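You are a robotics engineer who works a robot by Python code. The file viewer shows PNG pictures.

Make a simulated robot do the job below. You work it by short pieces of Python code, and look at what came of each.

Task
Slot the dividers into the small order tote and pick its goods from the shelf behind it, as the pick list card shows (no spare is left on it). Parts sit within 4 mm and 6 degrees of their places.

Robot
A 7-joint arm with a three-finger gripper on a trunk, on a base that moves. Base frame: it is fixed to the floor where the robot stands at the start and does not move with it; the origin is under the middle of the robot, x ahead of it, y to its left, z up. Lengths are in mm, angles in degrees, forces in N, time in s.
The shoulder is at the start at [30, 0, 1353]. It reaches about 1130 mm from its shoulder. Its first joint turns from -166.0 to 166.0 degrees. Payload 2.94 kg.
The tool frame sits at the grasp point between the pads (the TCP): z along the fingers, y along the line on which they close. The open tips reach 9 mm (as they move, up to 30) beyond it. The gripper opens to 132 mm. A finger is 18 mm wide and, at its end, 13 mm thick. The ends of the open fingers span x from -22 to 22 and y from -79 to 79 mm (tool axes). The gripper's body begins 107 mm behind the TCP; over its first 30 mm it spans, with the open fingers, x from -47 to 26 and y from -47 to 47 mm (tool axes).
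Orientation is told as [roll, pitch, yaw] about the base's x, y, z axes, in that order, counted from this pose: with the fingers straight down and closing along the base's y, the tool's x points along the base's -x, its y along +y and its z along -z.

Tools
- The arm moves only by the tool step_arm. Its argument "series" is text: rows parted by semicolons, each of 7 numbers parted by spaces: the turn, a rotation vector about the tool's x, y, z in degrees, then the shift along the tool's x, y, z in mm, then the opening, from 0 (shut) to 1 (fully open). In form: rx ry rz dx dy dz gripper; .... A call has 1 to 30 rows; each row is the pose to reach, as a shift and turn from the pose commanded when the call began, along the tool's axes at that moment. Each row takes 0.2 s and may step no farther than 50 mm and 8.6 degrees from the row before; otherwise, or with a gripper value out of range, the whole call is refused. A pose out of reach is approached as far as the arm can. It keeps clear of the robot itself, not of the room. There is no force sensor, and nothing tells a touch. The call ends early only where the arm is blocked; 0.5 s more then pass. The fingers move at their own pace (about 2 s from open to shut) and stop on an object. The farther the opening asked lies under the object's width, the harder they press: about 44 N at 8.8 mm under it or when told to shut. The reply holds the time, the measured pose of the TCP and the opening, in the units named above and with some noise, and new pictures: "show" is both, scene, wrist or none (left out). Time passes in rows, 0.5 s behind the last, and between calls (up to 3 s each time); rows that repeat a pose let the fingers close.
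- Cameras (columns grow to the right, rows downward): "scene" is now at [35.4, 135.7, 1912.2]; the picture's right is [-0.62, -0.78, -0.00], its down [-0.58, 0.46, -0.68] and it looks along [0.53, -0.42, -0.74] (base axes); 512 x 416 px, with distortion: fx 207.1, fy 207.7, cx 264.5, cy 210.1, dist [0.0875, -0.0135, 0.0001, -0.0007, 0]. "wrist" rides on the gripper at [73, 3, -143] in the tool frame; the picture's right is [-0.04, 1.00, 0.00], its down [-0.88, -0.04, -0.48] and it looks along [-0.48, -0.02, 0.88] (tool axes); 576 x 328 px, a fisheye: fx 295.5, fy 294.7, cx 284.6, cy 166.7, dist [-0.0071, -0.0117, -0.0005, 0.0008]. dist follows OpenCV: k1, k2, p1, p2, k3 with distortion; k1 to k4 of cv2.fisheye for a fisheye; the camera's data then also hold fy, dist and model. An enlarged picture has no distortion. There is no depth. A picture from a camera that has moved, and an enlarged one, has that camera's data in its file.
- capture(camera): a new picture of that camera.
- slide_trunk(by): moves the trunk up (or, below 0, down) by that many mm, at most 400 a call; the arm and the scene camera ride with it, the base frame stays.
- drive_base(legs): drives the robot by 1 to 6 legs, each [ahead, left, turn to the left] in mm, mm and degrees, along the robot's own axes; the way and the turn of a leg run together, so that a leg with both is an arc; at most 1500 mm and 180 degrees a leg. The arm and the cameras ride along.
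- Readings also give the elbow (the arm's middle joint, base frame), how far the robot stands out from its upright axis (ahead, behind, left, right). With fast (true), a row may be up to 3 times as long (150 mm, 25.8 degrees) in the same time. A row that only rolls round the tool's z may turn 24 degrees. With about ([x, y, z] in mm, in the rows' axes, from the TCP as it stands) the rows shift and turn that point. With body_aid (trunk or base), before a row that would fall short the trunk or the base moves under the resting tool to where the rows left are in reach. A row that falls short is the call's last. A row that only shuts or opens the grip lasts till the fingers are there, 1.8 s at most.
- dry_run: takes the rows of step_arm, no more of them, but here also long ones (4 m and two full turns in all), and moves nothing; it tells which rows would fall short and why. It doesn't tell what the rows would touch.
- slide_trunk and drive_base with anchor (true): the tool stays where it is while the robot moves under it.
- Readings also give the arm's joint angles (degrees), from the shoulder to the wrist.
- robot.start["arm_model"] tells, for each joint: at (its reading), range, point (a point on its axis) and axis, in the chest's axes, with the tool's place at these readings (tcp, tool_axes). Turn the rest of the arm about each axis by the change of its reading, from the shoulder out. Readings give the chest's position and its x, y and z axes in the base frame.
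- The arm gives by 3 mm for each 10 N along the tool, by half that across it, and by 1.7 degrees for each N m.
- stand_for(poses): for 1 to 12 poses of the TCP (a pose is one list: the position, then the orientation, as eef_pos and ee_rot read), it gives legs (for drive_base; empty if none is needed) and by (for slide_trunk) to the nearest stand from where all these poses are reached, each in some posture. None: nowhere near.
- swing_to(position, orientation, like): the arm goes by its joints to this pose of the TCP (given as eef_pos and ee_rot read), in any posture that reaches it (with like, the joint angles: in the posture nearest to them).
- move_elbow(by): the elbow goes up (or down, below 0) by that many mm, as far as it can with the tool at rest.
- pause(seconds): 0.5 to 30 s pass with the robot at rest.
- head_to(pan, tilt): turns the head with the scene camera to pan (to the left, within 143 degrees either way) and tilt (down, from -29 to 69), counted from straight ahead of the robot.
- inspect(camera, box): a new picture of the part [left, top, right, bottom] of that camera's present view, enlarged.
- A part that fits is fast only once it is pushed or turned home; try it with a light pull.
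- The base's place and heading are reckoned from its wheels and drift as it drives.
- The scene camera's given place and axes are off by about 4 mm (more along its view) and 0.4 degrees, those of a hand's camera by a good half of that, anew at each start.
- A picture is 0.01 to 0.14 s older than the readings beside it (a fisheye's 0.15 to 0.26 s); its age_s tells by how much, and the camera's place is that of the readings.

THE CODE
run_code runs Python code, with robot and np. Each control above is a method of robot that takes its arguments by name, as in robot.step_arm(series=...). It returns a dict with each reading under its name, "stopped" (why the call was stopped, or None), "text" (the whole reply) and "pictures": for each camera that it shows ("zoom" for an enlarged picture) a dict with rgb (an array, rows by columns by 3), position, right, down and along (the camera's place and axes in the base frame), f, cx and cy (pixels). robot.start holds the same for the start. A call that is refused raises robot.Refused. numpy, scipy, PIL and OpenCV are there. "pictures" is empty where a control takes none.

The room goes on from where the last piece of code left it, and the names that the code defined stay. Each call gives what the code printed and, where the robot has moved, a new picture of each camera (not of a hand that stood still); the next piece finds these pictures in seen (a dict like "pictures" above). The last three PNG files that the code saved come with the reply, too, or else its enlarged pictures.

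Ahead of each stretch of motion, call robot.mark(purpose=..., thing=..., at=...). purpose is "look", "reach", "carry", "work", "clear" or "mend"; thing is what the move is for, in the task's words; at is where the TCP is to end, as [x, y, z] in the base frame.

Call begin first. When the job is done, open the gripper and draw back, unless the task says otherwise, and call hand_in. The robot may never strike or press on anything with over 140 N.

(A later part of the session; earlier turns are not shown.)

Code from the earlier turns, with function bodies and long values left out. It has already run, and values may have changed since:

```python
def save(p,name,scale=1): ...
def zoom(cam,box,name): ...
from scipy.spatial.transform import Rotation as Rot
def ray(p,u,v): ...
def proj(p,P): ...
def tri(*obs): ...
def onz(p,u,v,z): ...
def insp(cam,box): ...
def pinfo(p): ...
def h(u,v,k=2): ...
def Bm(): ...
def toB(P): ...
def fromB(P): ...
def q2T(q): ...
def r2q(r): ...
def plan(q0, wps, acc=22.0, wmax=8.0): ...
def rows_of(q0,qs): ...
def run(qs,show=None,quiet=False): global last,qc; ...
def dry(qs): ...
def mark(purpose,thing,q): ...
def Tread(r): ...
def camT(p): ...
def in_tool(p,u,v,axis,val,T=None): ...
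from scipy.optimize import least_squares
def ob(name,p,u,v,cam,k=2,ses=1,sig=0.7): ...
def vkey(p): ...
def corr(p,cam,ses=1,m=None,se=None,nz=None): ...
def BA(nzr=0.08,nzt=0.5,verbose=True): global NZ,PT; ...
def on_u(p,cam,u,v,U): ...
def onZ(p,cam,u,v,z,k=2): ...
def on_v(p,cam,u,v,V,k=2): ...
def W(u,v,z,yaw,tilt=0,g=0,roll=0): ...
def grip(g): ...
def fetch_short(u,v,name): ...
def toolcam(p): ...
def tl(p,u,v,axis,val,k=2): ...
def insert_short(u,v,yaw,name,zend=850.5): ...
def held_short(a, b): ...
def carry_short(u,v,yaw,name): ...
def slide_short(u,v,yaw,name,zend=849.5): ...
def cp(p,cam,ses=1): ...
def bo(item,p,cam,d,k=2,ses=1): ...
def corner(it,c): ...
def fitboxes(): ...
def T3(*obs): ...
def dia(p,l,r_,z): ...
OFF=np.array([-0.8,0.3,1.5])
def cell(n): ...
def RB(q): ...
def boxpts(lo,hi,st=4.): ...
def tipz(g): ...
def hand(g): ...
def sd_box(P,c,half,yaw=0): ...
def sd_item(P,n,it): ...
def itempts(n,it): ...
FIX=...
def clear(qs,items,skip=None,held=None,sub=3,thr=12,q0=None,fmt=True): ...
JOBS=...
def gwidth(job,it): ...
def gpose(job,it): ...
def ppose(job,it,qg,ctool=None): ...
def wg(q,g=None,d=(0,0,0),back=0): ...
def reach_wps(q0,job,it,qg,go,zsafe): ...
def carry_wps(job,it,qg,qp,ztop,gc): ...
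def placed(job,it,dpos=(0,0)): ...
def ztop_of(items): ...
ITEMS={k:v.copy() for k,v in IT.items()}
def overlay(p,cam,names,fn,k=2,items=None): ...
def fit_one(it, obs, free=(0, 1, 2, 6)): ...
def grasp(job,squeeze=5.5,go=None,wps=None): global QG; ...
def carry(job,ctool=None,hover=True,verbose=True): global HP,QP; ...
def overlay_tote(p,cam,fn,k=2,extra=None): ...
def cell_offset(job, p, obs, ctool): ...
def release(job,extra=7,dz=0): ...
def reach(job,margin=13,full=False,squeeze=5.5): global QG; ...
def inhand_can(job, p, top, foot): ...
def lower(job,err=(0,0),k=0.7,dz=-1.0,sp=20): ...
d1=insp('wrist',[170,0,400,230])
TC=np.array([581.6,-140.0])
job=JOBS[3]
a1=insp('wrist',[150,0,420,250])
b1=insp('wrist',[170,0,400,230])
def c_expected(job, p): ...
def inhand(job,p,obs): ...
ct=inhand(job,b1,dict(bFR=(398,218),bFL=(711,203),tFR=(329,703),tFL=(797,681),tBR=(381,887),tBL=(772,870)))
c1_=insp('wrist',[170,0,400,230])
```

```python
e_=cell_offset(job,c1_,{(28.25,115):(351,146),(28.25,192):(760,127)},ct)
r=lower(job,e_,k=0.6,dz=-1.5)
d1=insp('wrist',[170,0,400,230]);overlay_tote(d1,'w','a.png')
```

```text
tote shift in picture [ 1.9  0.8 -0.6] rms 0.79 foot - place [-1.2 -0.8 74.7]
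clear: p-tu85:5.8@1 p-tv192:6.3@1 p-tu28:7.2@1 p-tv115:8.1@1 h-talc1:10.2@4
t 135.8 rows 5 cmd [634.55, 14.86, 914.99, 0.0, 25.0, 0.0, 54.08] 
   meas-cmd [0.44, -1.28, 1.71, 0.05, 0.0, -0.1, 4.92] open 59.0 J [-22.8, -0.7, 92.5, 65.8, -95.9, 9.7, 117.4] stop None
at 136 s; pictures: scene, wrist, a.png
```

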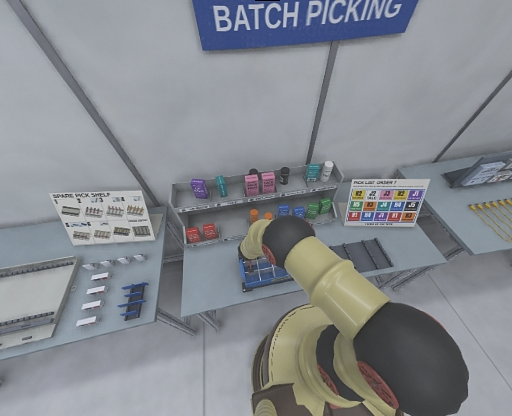

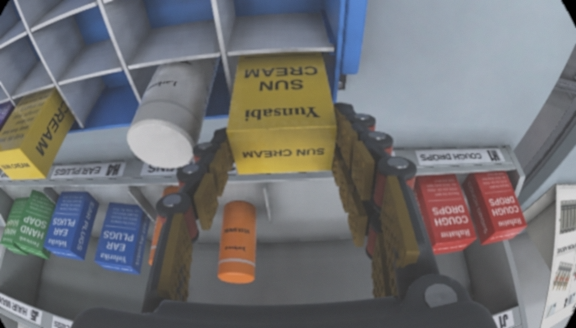

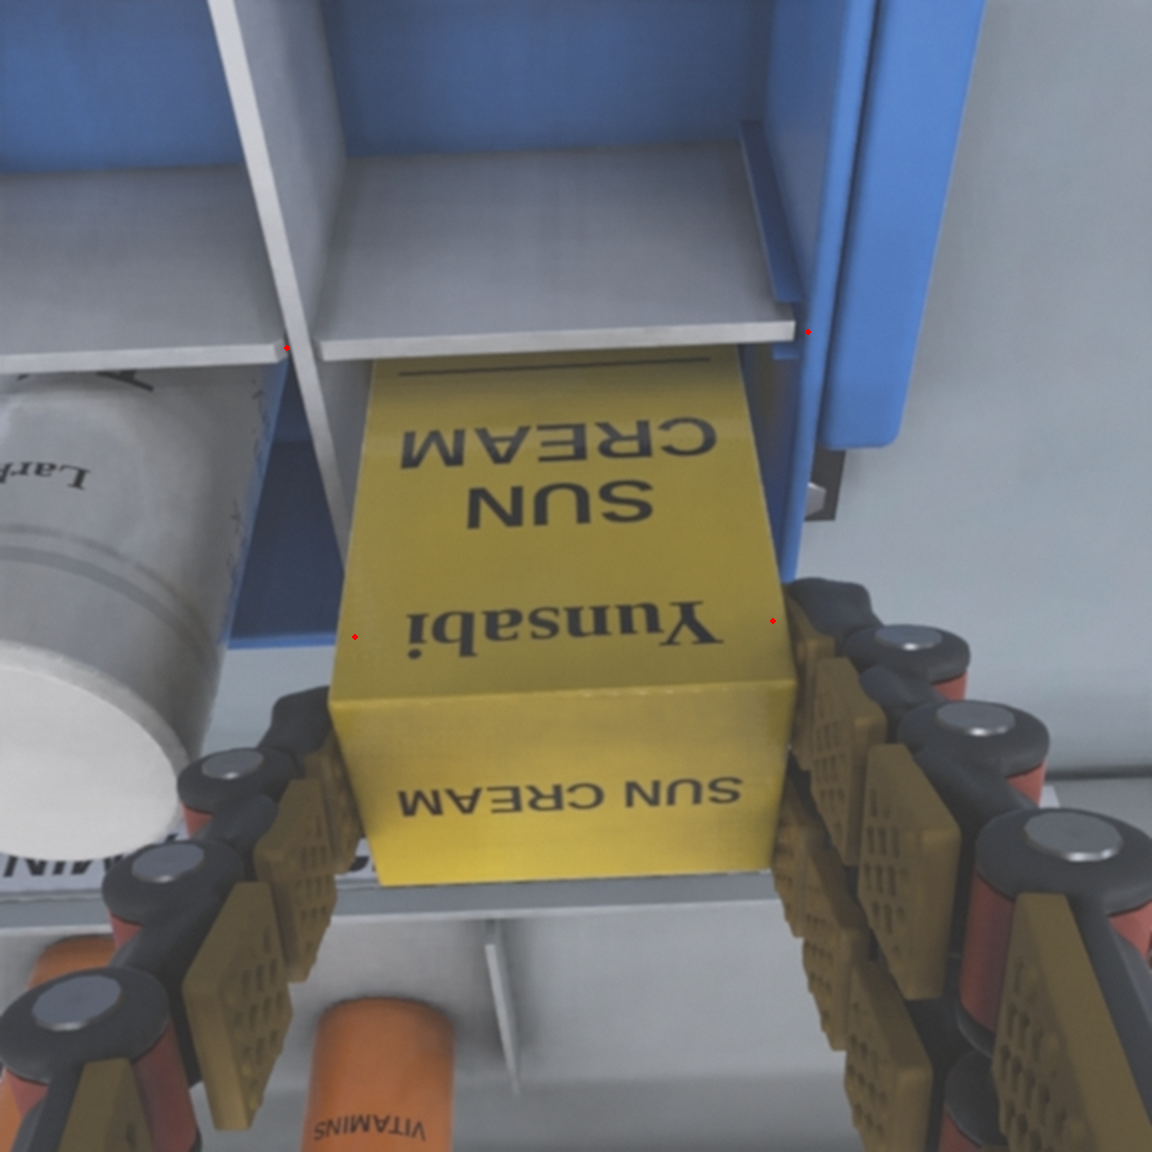

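```python
cell_offset(job,d1,{(28.25,115):(299,351),(28.25,192):(812,328)},ct)
release(job,9,0)
ITEMS['wax2'][:2]=[960.5,-250.0]
job=JOBS[4];r=reach(job,14)
a1=insp('wrist',[150,0,420,250]);overlay(a1,'w',list(ITEMS),'a.png')
a3=insp('scene',[232,215,322,288]);overlay(a3,'s',['lip1','sun1','talc1','sun2'],'b.png')
```

```text
tote shift in picture [ 0.9  1.1 -1.5] rms 1.35 foot - place [ 2.1 -0.6  0.6]
t 136.6 rows 1 cmd [634.55, 14.86, 914.99, 0.0, 25.0, 0.0, 68.0] 
   meas-cmd [0.78, 0.56, 2.01, 0.05, -0.1, -0.1, -0.1] open 67.9 J [-22.9, -0.3, 92.2, 65.8, -95.8, 9.8, 117.3] stop None
clear: h-sun2:3.0@0 h-wax2:7.0@17 h-talc1:9.1@0
t 141.9 rows 15 cmd [943.93, -250.3, 1198.73, 0.0, 15.0, 0.0, 60.0] 
   meas-cmd [-0.8, 0.65, 1.37, 0.05, -0.2, 0.2, 0.5] open 60.5 J [8.2, 55.3, -17.2, 81.2, 2.9, 45.6, -9.4] stop None
at 142 s; pictures: scene, wrist, a.png, b.png
```

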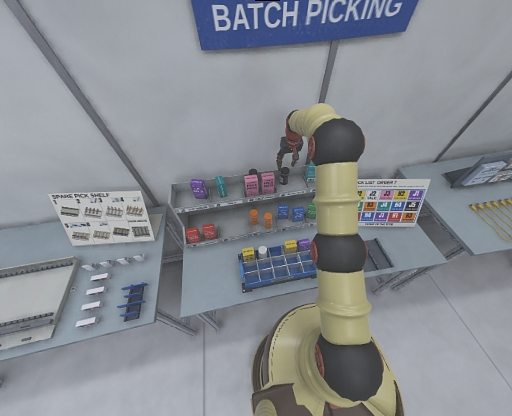

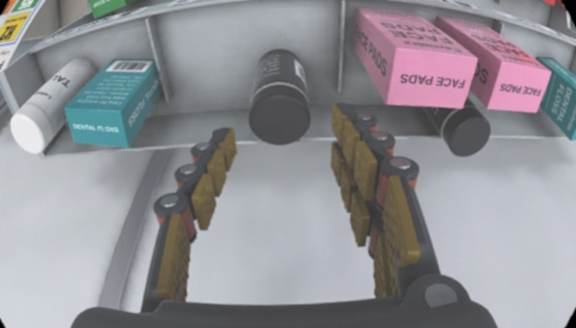

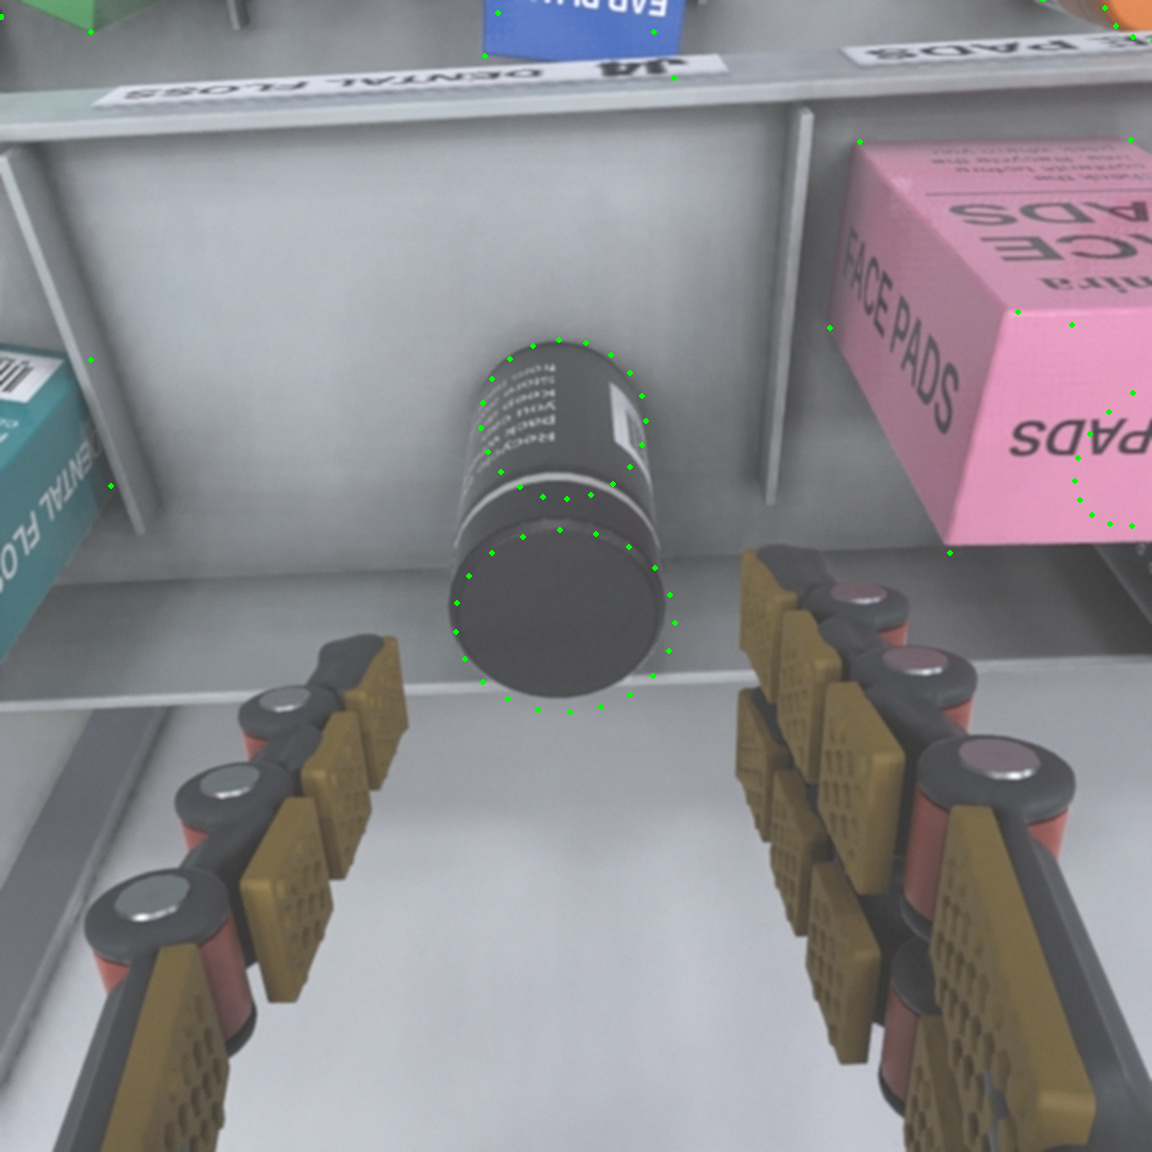

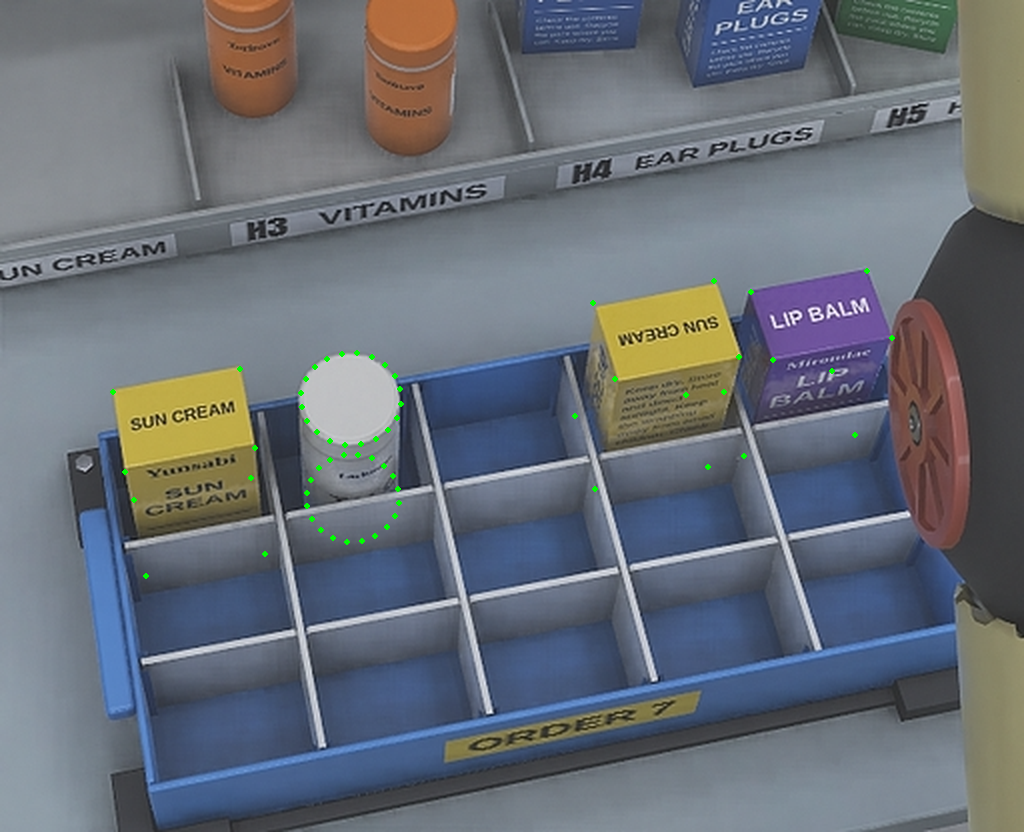

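```python
ITEMS['wax2'][1]-=1.3;ITEMS['wax2'][5]=96.0;ITEMS['wax2'][3:5]=45.6;ITEMS['wax1'][5]=96.0
ITEMS['face2'][1]-=0.8;ITEMS['face2'][5]-=1.2
r=grasp(job)
b1=insp('wrist',[170,0,400,230]);overlay(b1,'w',['wax2'],'a.png')
```

```text
t 144.5 rows 5 cmd [956.35, -251.6, 1146.36, 0.0, 15.0, 0.0, 40.1] 
   meas-cmd [-0.86, 0.6, 2.54, 0.05, 0.1, 0.2, 5.8] open 45.9 J [8.2, 58.9, -15.3, 79.2, 3.2, 41.8, -9.7] stop None
at 145 s; pictures: scene, wrist, a.png
```

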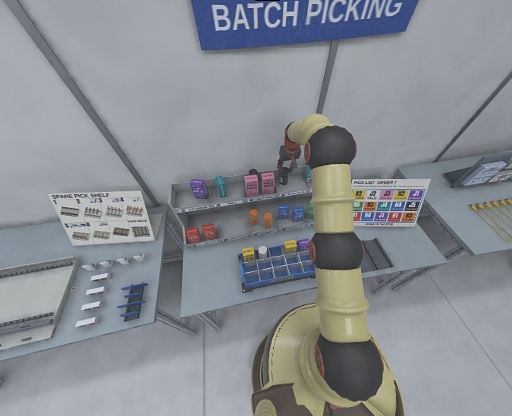

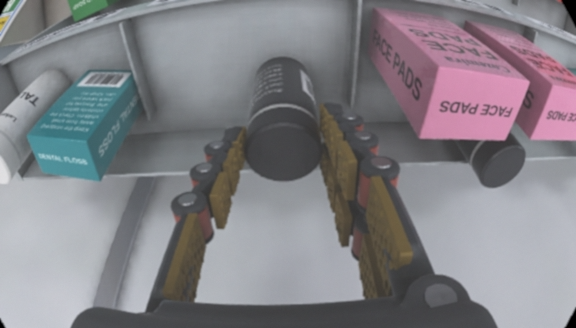

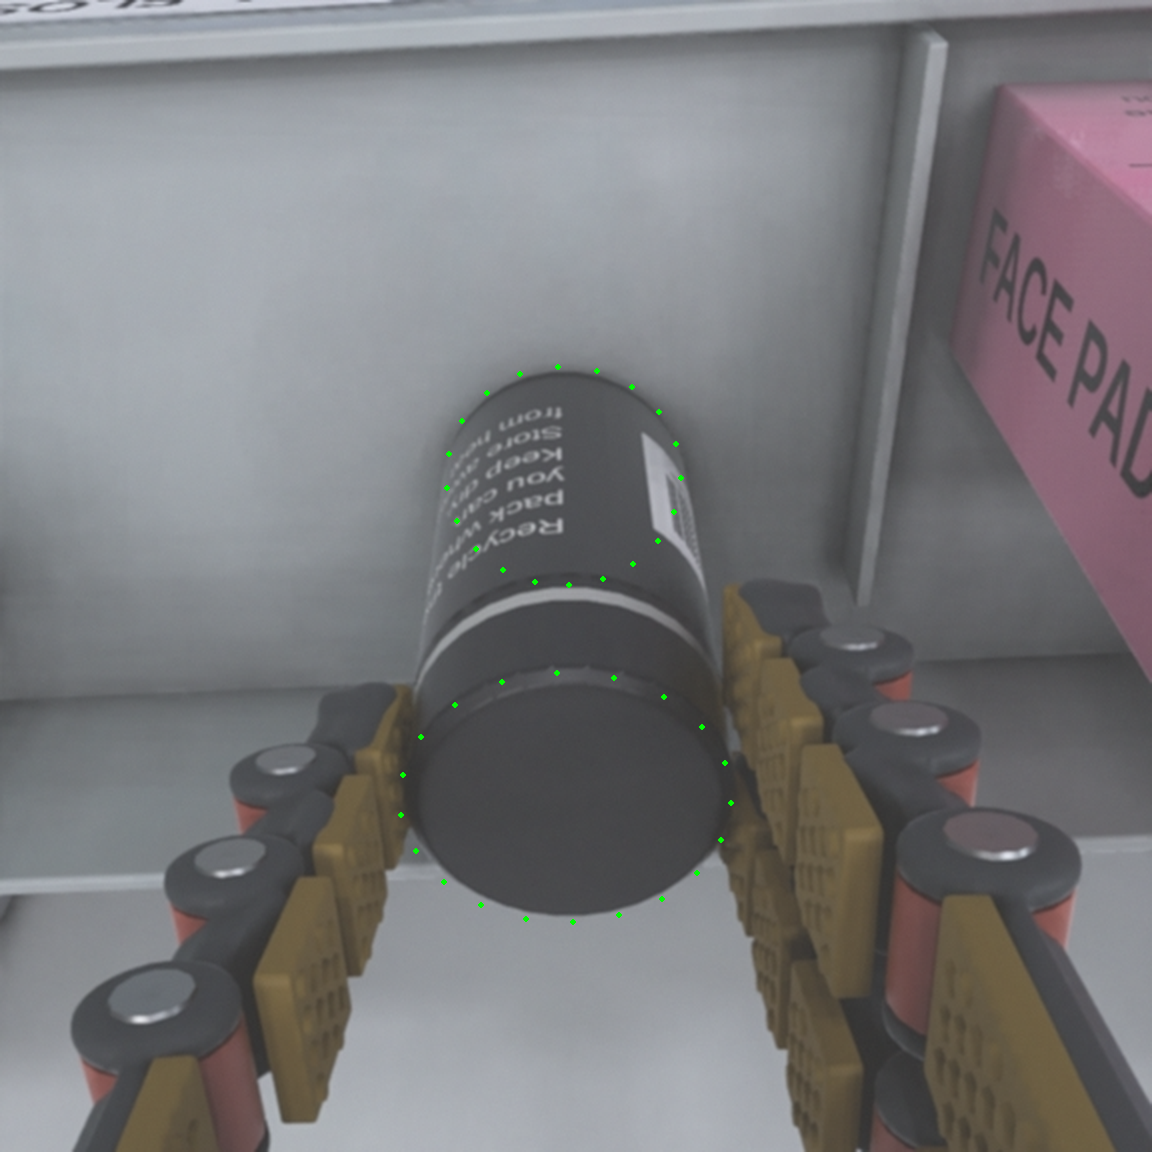

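```python
def inhand_can(job,p,top,foot):
    it=ITEMS[job[0]];R=RB(QG);tc=toolcam(p);cplan=R.T@(np.array([it[0],it[1],it[6]])-QG[:3]-OFF);c0=0.3*cplan+0.7*c_expected(job,p);ax0=R.T@np.array([0,0,1.])
    def res(x):
        ax=Rot.from_rotvec([x[3],x[4],0],degrees=True).as_matrix()@ax0;out=[]
        for pts_,hh in ((top,it[5]-0.7+x[5]),(foot,0.7)):
            c=x[:3]+ax*hh
            for u,v in pts_:
                o,d=ray(tc,*h(u,v));X=o+d*((c-o)@ax)/(d@ax);out.append((np.linalg.norm(X-c)-it[3]/2)/0.4)
        return np.r_[out,x[3:5]/1.0,(R@(x[:3]-c0))[2]/1.0,x[5]/1.5]
    s=least_squares(res,np.r_[c0,0,0,0]);x=s.x
    print('foot shift (bench axes)',R@(x[:3]-cplan),'lean',np.round(x[3:5],1),'dh',x[5].round(1),'rms mm',(0.4*np.sqrt(np.mean(s.fun[:-4]**2))).round(2));return x[:3]
ct=inhand_can(job,b1,[(404,795),(731,790),(566,668),(568,916),(450,880),(685,878)],[(562,371),(487,396),(633,390)])
r=carry(job,ct)
c1_=insp('wrist',[170,0,400,230]);overlay_tote(c1_,'w','a.png')
c2_=insp('scene',[255,215,342,285]);overlay_tote(c2_,'s','b.png')
```

```text
foot shift (bench axes) [ 0.3 -1.1 -0.9] lean [0.1 0.1] dh -0.8 rms mm 0.11
clear: 
every row is in reach
t 148.2 rows 16 cmd [577.18, -293.62, 962.39, 0.0, 15.0, 0.0, 40.1] 
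   meas-cmd [-1.8, -0.6, 1.01, 0.05, 0.1, 0.2, 5.8] open 45.9 J [21.8, 2.3, 69.0, 92.2, 68.5, 5.9, -88.9] stop None
at 148 s; pictures: scene, wrist, a.png, b.png
```

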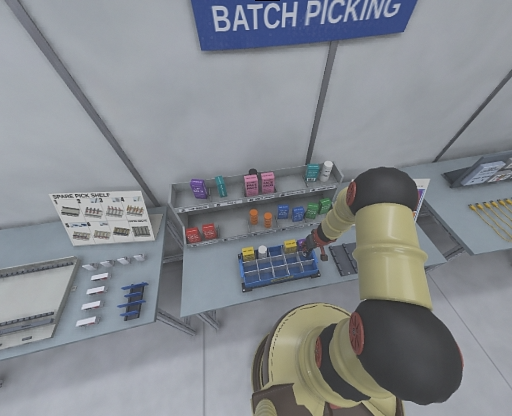

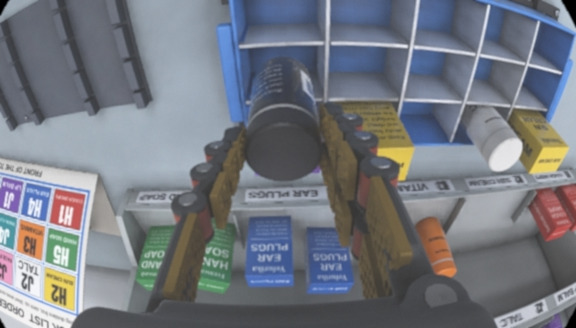

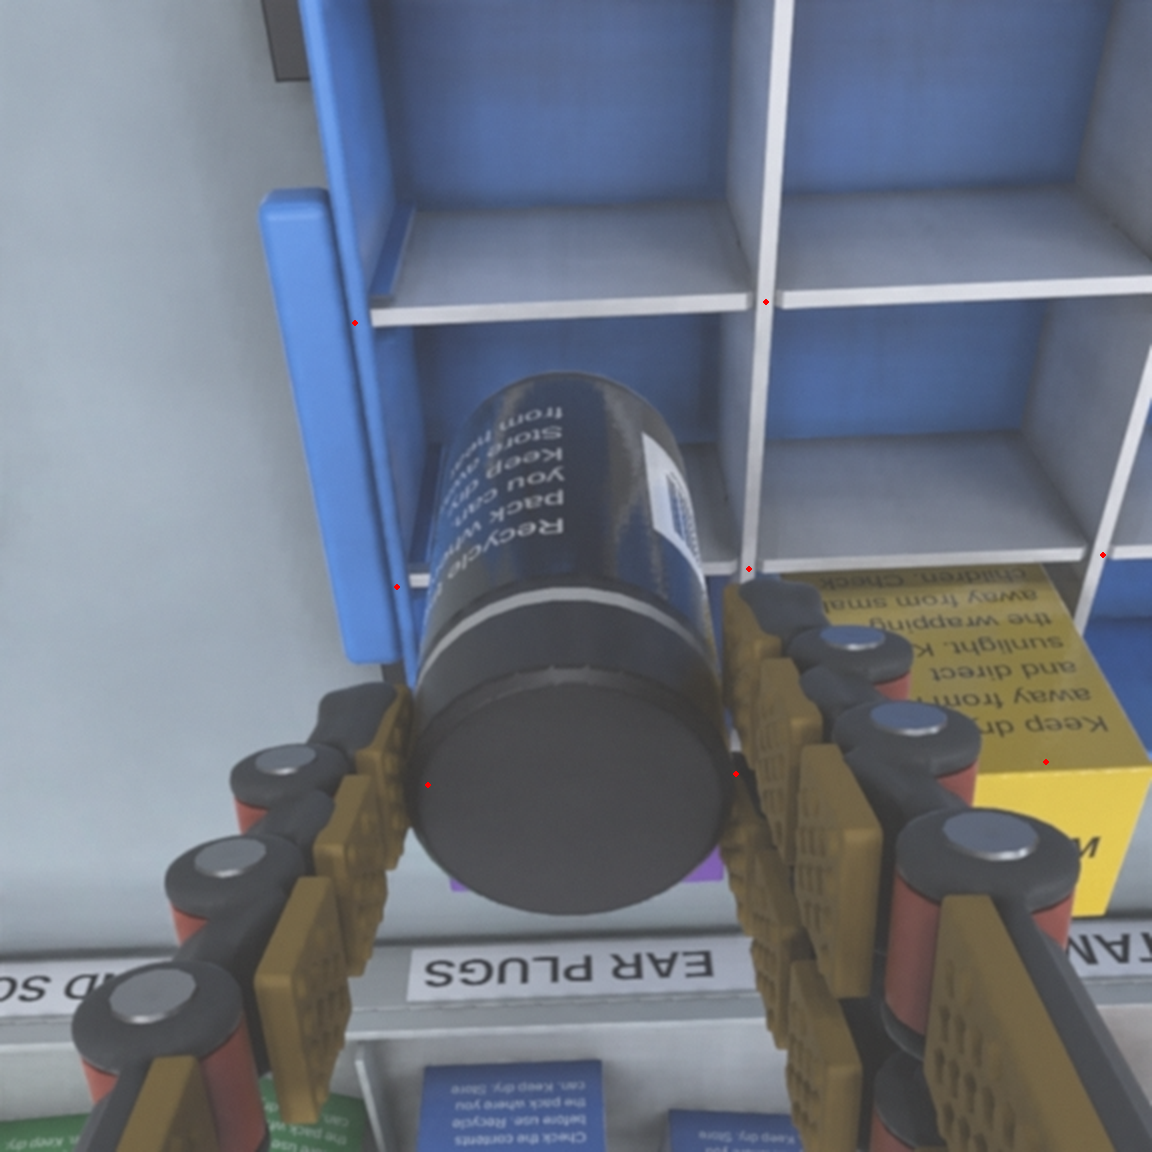

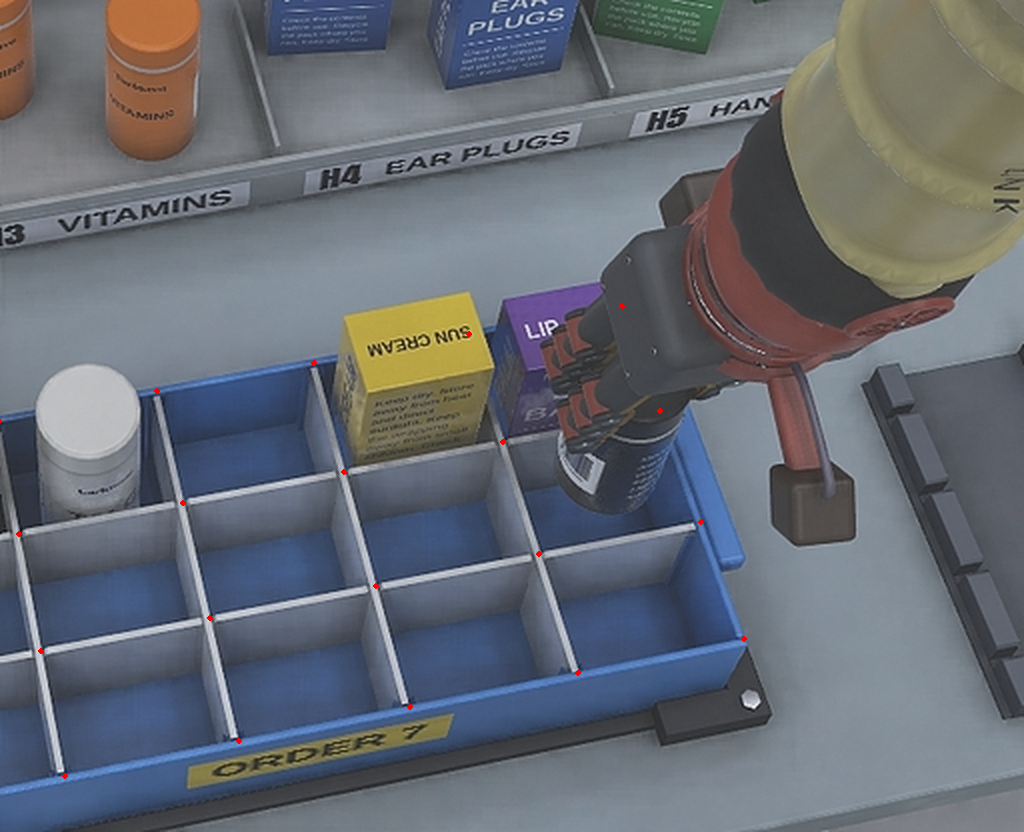

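```python
e_=cell_offset(job,c1_,{(-28.25,-115):(765,301),(28.25,-115):(749,567),(28.25,-38.3):(1100,553),(-28.25,-192):(358,318),(28.25,-192):(400,581)},ct)
r=lower(job,e_,k=0.6,dz=-1.5,sp=14)
d1=insp('wrist',[170,0,400,230]);overlay_tote(d1,'w','a.png')
```

```text
tote shift in picture [ 0.1  0.2 -1.6] rms 0.77 foot - place [-0.1  0.1 75. ]
clear: p-tu28:3.9@1 p-tu-28:4.2@1 h-tv-115:7.8@5 h-tv-192:9.2@5 h-tu-28:11.4@5
t 149.8 rows 6 cmd [577.27, -293.67, 887.89, 0.0, 15.0, 0.0, 40.1] 
   meas-cmd [-2.49, 0.93, 3.11, -0.05, 0.2, 0.2, 5.8] open 45.9 J [21.6, 2.9, 86.6, 74.2, 71.0, 5.8, -91.2] stop None
at 150 s; pictures: scene, wrist, a.png
```

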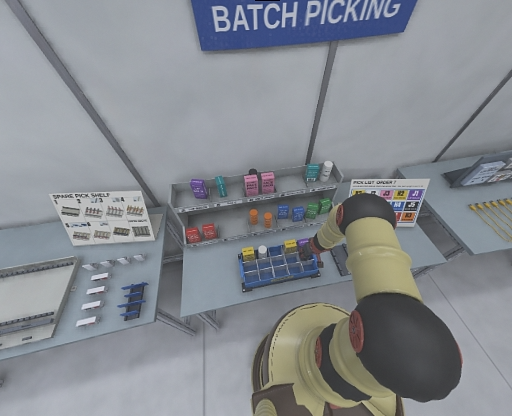

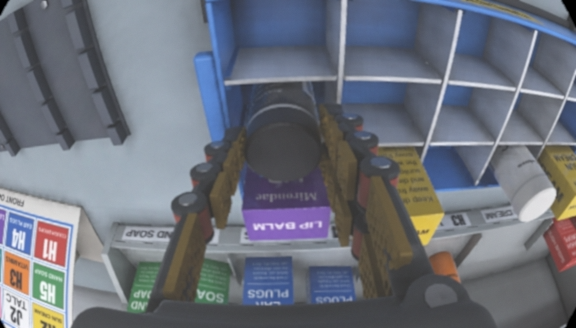

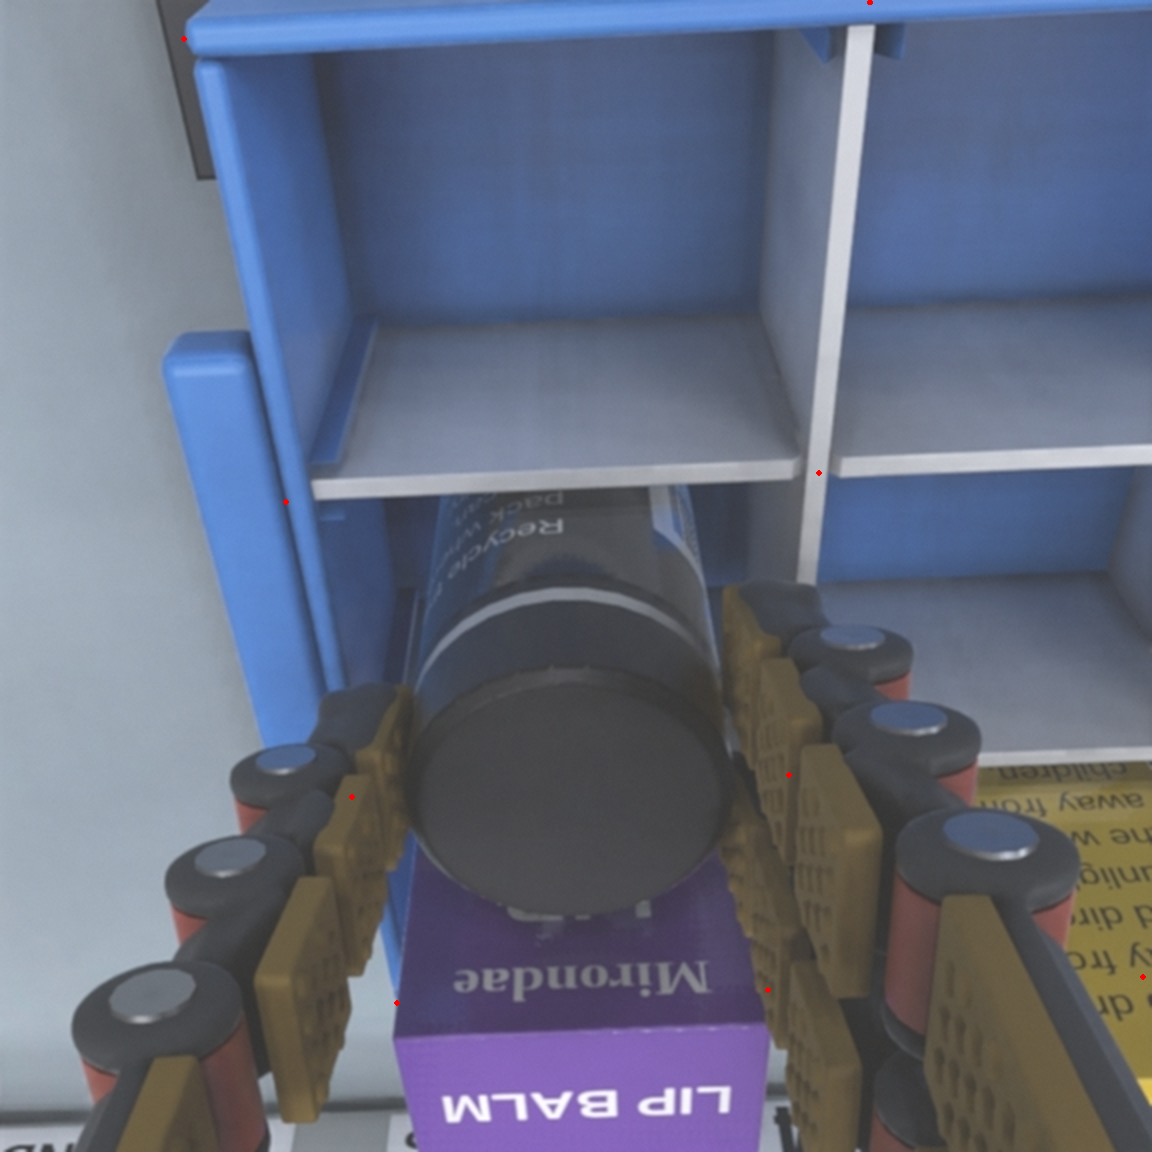

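```python
cell_offset(job,d1,{(-28.25,-115):(816,468),(-28.25,-192):(293,492),(-85,-192):(199,38)},ct)
release(job,10,1.0)
JOBS[5]=('ear2','M4',0,20,18,0,(0,0.3))
job=JOBS[5];r=reach(job,10)
a1=insp('wrist',[150,0,420,250]);overlay(a1,'w',list(ITEMS),'a.png')
```

```text
tote shift in picture [ 0.5  0.5 -3.2] rms 1.16 foot - place [0.5 0.9 5.3]
t 150.7 rows 1 cmd [577.27, -293.67, 888.89, 0.0, 15.0, 0.0, 55.9] 
   meas-cmd [-0.55, 1.04, 0.71, -0.05, 0.2, 0.1, -0.4] open 55.5 J [21.6, 2.9, 86.8, 73.9, 71.1, 5.8, -91.2] stop None
clear: h-soap1:3.6@13 h-wax2:4.1@0 h-ear2:5.0@12 h-ear1:5.5@13
t 153.7 rows 10 cmd [820.21, -324.22, 968.85, 0.6, 20.0, 0.0, 72.76] 
   meas-cmd [-1.24, -0.81, 3.05, -0.15, -0.2, -0.2, -0.36] open 72.4 J [17.0, 48.3, 12.2, 92.0, 34.3, 9.8, -49.8] stop None
at 154 s; pictures: scene, wrist, a.png
```

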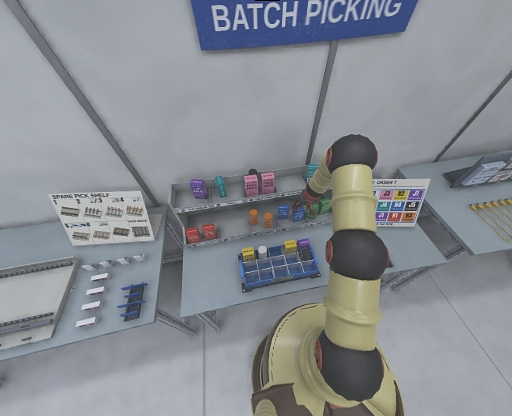

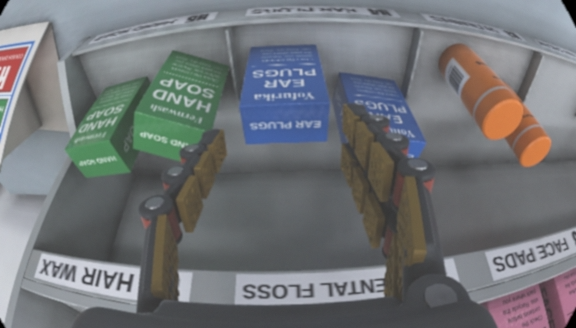

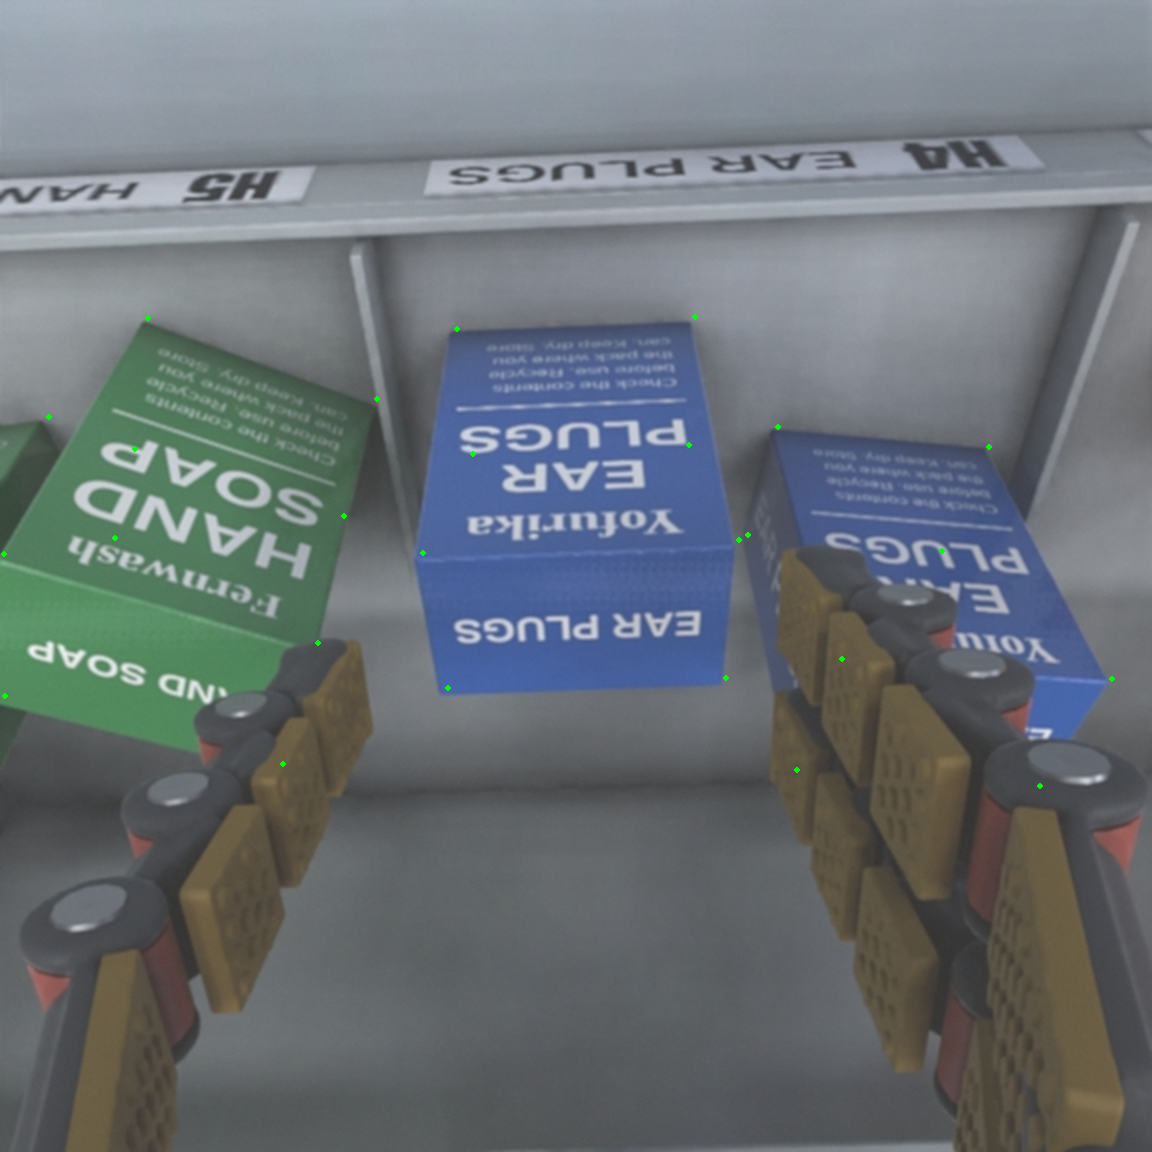

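```python
ITEMS['ear2'][:2]+=[1.0,-0.6];ITEMS['ear1'][:2]+=[0.8,-0.8];ITEMS['soap1'][:2]+=[0.8,-0.8]
r=grasp(job)
b1=insp('wrist',[170,0,400,230]);overlay(b1,'w',['ear2','ear1','soap1'],'a.png')
```

```text
t 156.2 rows 5 cmd [837.62, -324.65, 923.74, 0.6, 20.0, 0.0, 57.26] 
   meas-cmd [-2.35, -0.58, 2.06, -0.15, -0.1, -0.2, 5.04] open 62.3 J [16.5, 53.6, 13.9, 85.8, 36.8, 8.9, -51.9] stop None
at 156 s; pictures: scene, wrist, a.png
```

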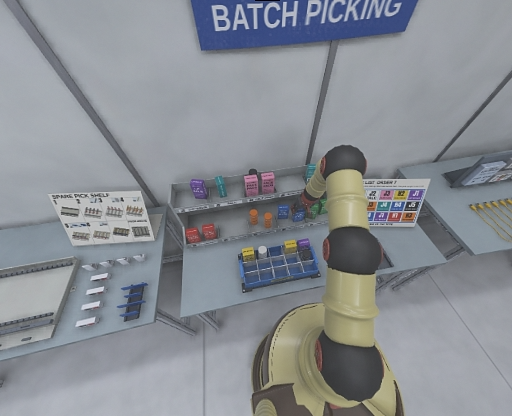

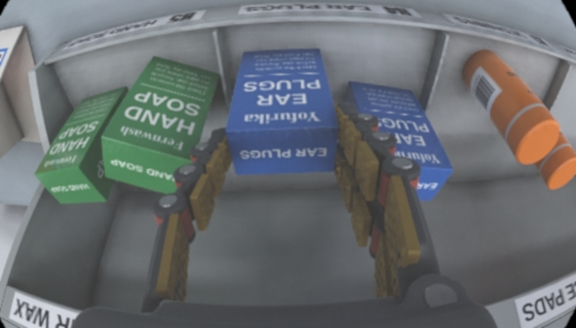

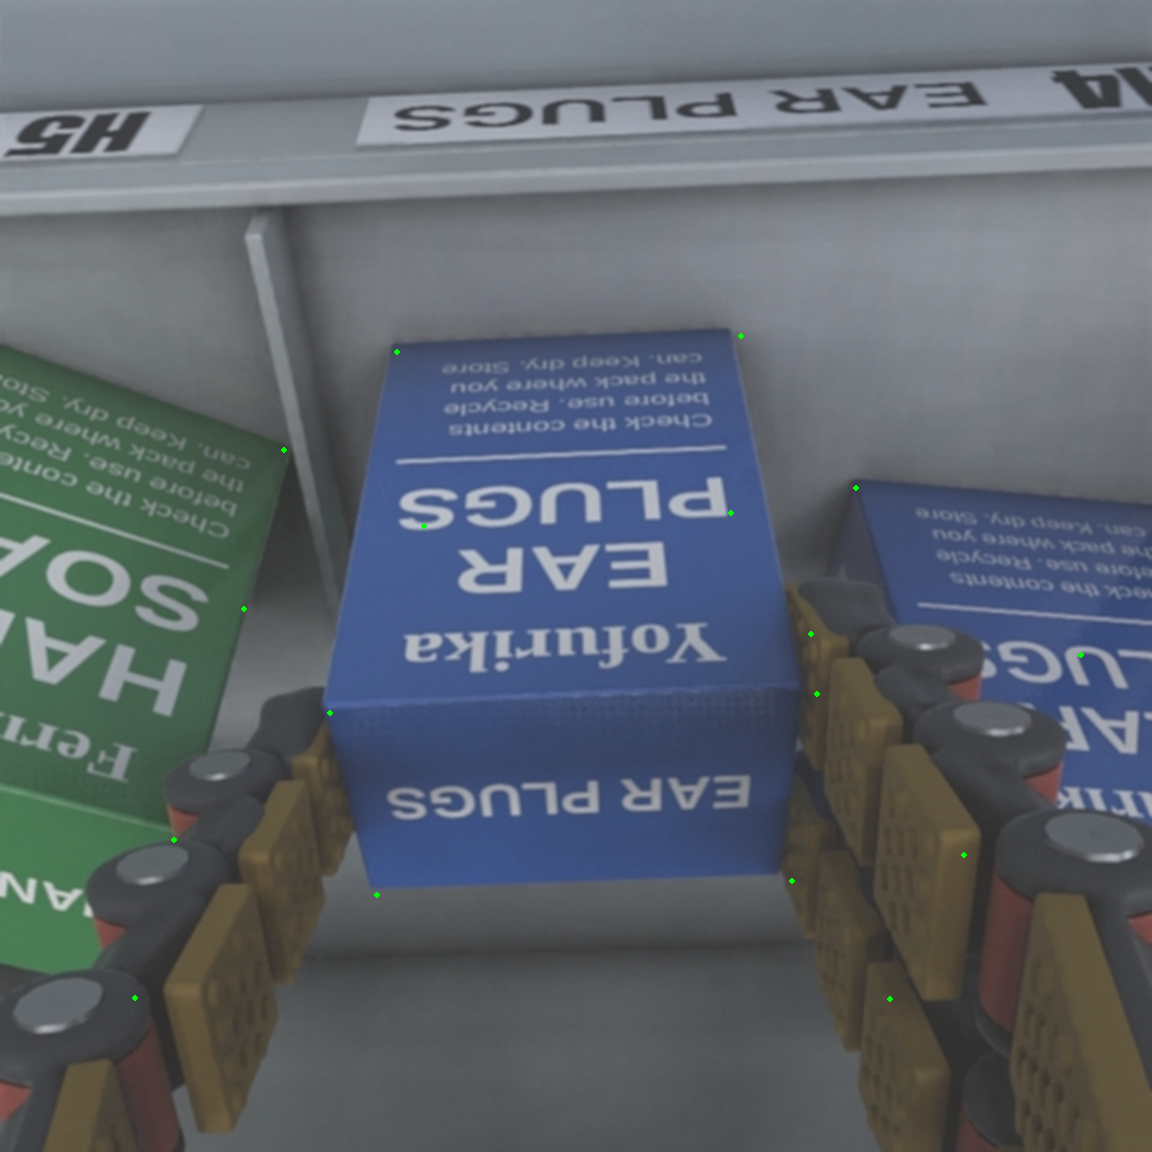

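```python
ct=inhand(job,b1,dict(bFR=(392,345),bFL=(730,328),tFR=(323,706),tFL=(802,684),tBR=(371,888),tBL=(782,873)))
r=carry(job,ct)
c1_=insp('wrist',[170,0,400,230]);overlay_tote(c1_,'w','a.png')
```

```text
foot shift (bench axes) [-0.9 -0.3 -0.6] rot [0.2 0.2 0.5] scale 0.994 rms 0.69
clear: h-ear1:10.6@0 h-soap1:12.0@0
every row is in reach
t 159.3 rows 13 cmd [576.38, -216.38, 967.49, 0.0, 20.0, 0.0, 57.26] 
   meas-cmd [-2.02, 1.17, 3.11, 0.25, -0.1, 0.0, 5.04] open 62.3 J [11.2, -17.3, 90.0, 85.9, 66.1, 4.1, -76.2] stop None
at 159 s; pictures: scene, wrist, a.png
```

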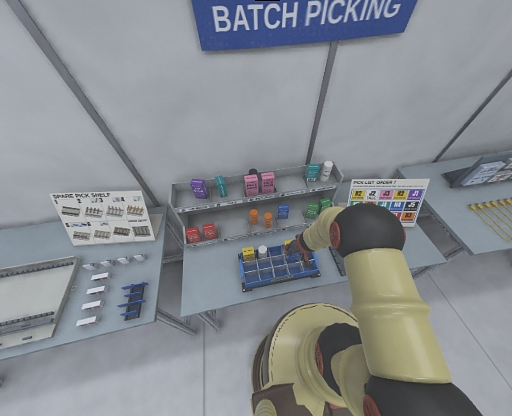

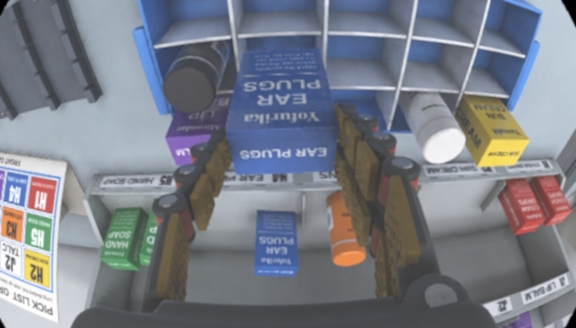

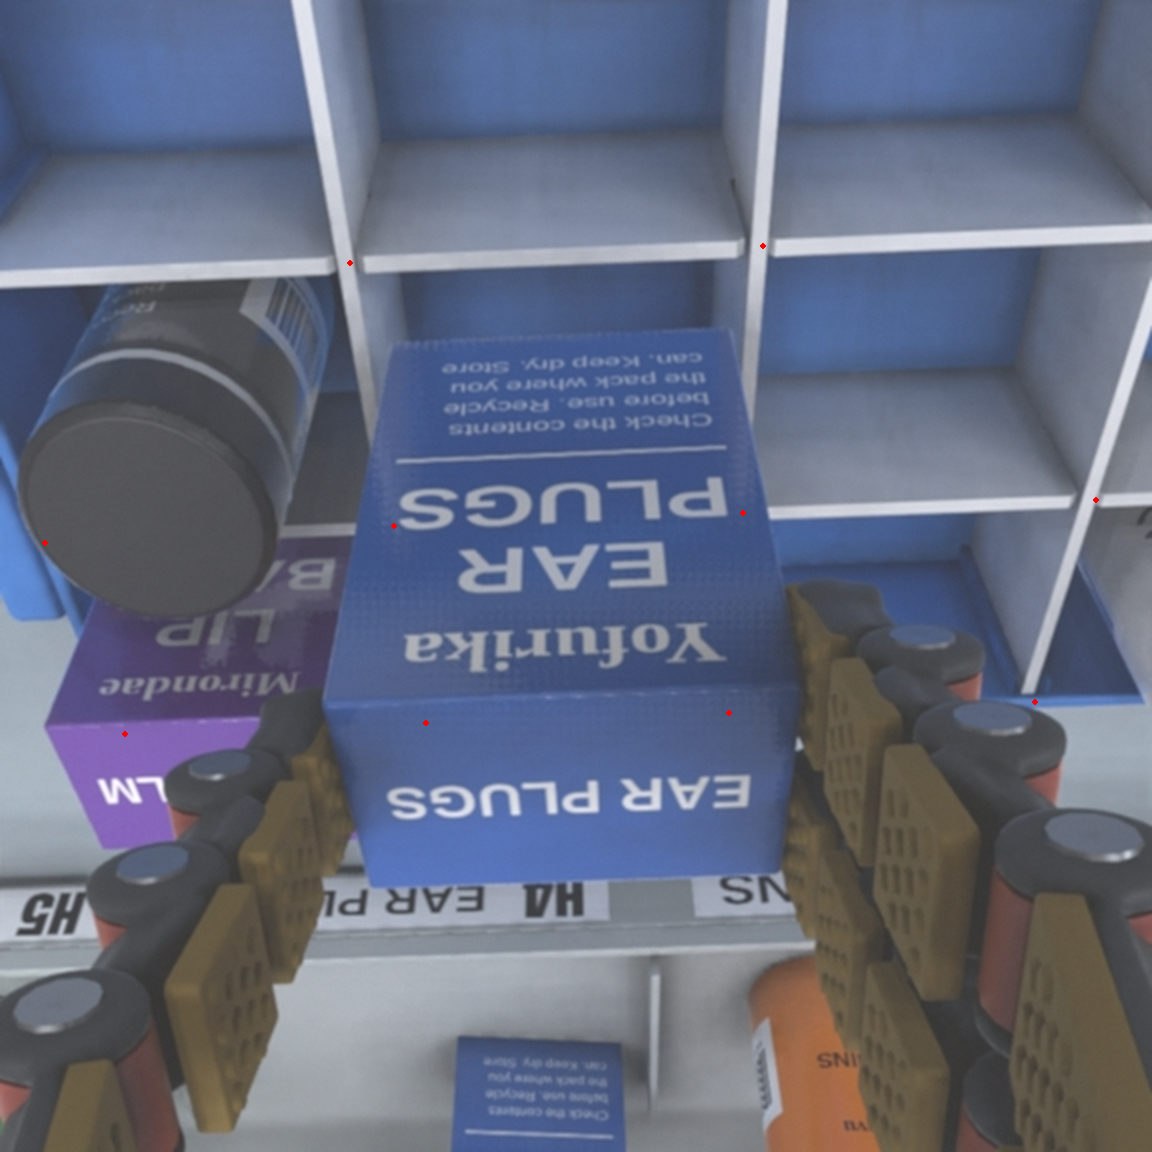

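```python
e_=cell_offset(job,c1_,{(-28.25,-115):(349,265),(-28.25,-38.3):(758,248),(28.25,38.3):(1089,500),(85,38.3):(1026,701)},ct)
r=lower(job,e_,k=0.6,dz=-1.5,sp=16)
d1=insp('wrist',[170,0,400,230]);overlay_tote(d1,'w','a.png')
```

```text
tote shift in picture [ 1.  -0.8 -1.5] rms 0.62 foot - place [-2.4  1.2 76.3]
clear: p-tv-115:5.0@1 p-tv-38:5.9@1 h-wax2:6.0@5 p-tu28:7.0@1 p-tu-28:9.8@1 h-sun1:11.1@3
t 161.0 rows 6 cmd [577.79, -217.1, 892.99, 0.0, 20.0, 0.0, 57.26] 
   meas-cmd [-2.19, 1.91, 1.41, 0.25, -0.1, 0.0, 5.04] open 62.3 J [11.2, -6.1, 95.4, 75.5, 139.6, 5.8, -150.0] stop None
at 161 s; pictures: scene, wrist, a.png
```

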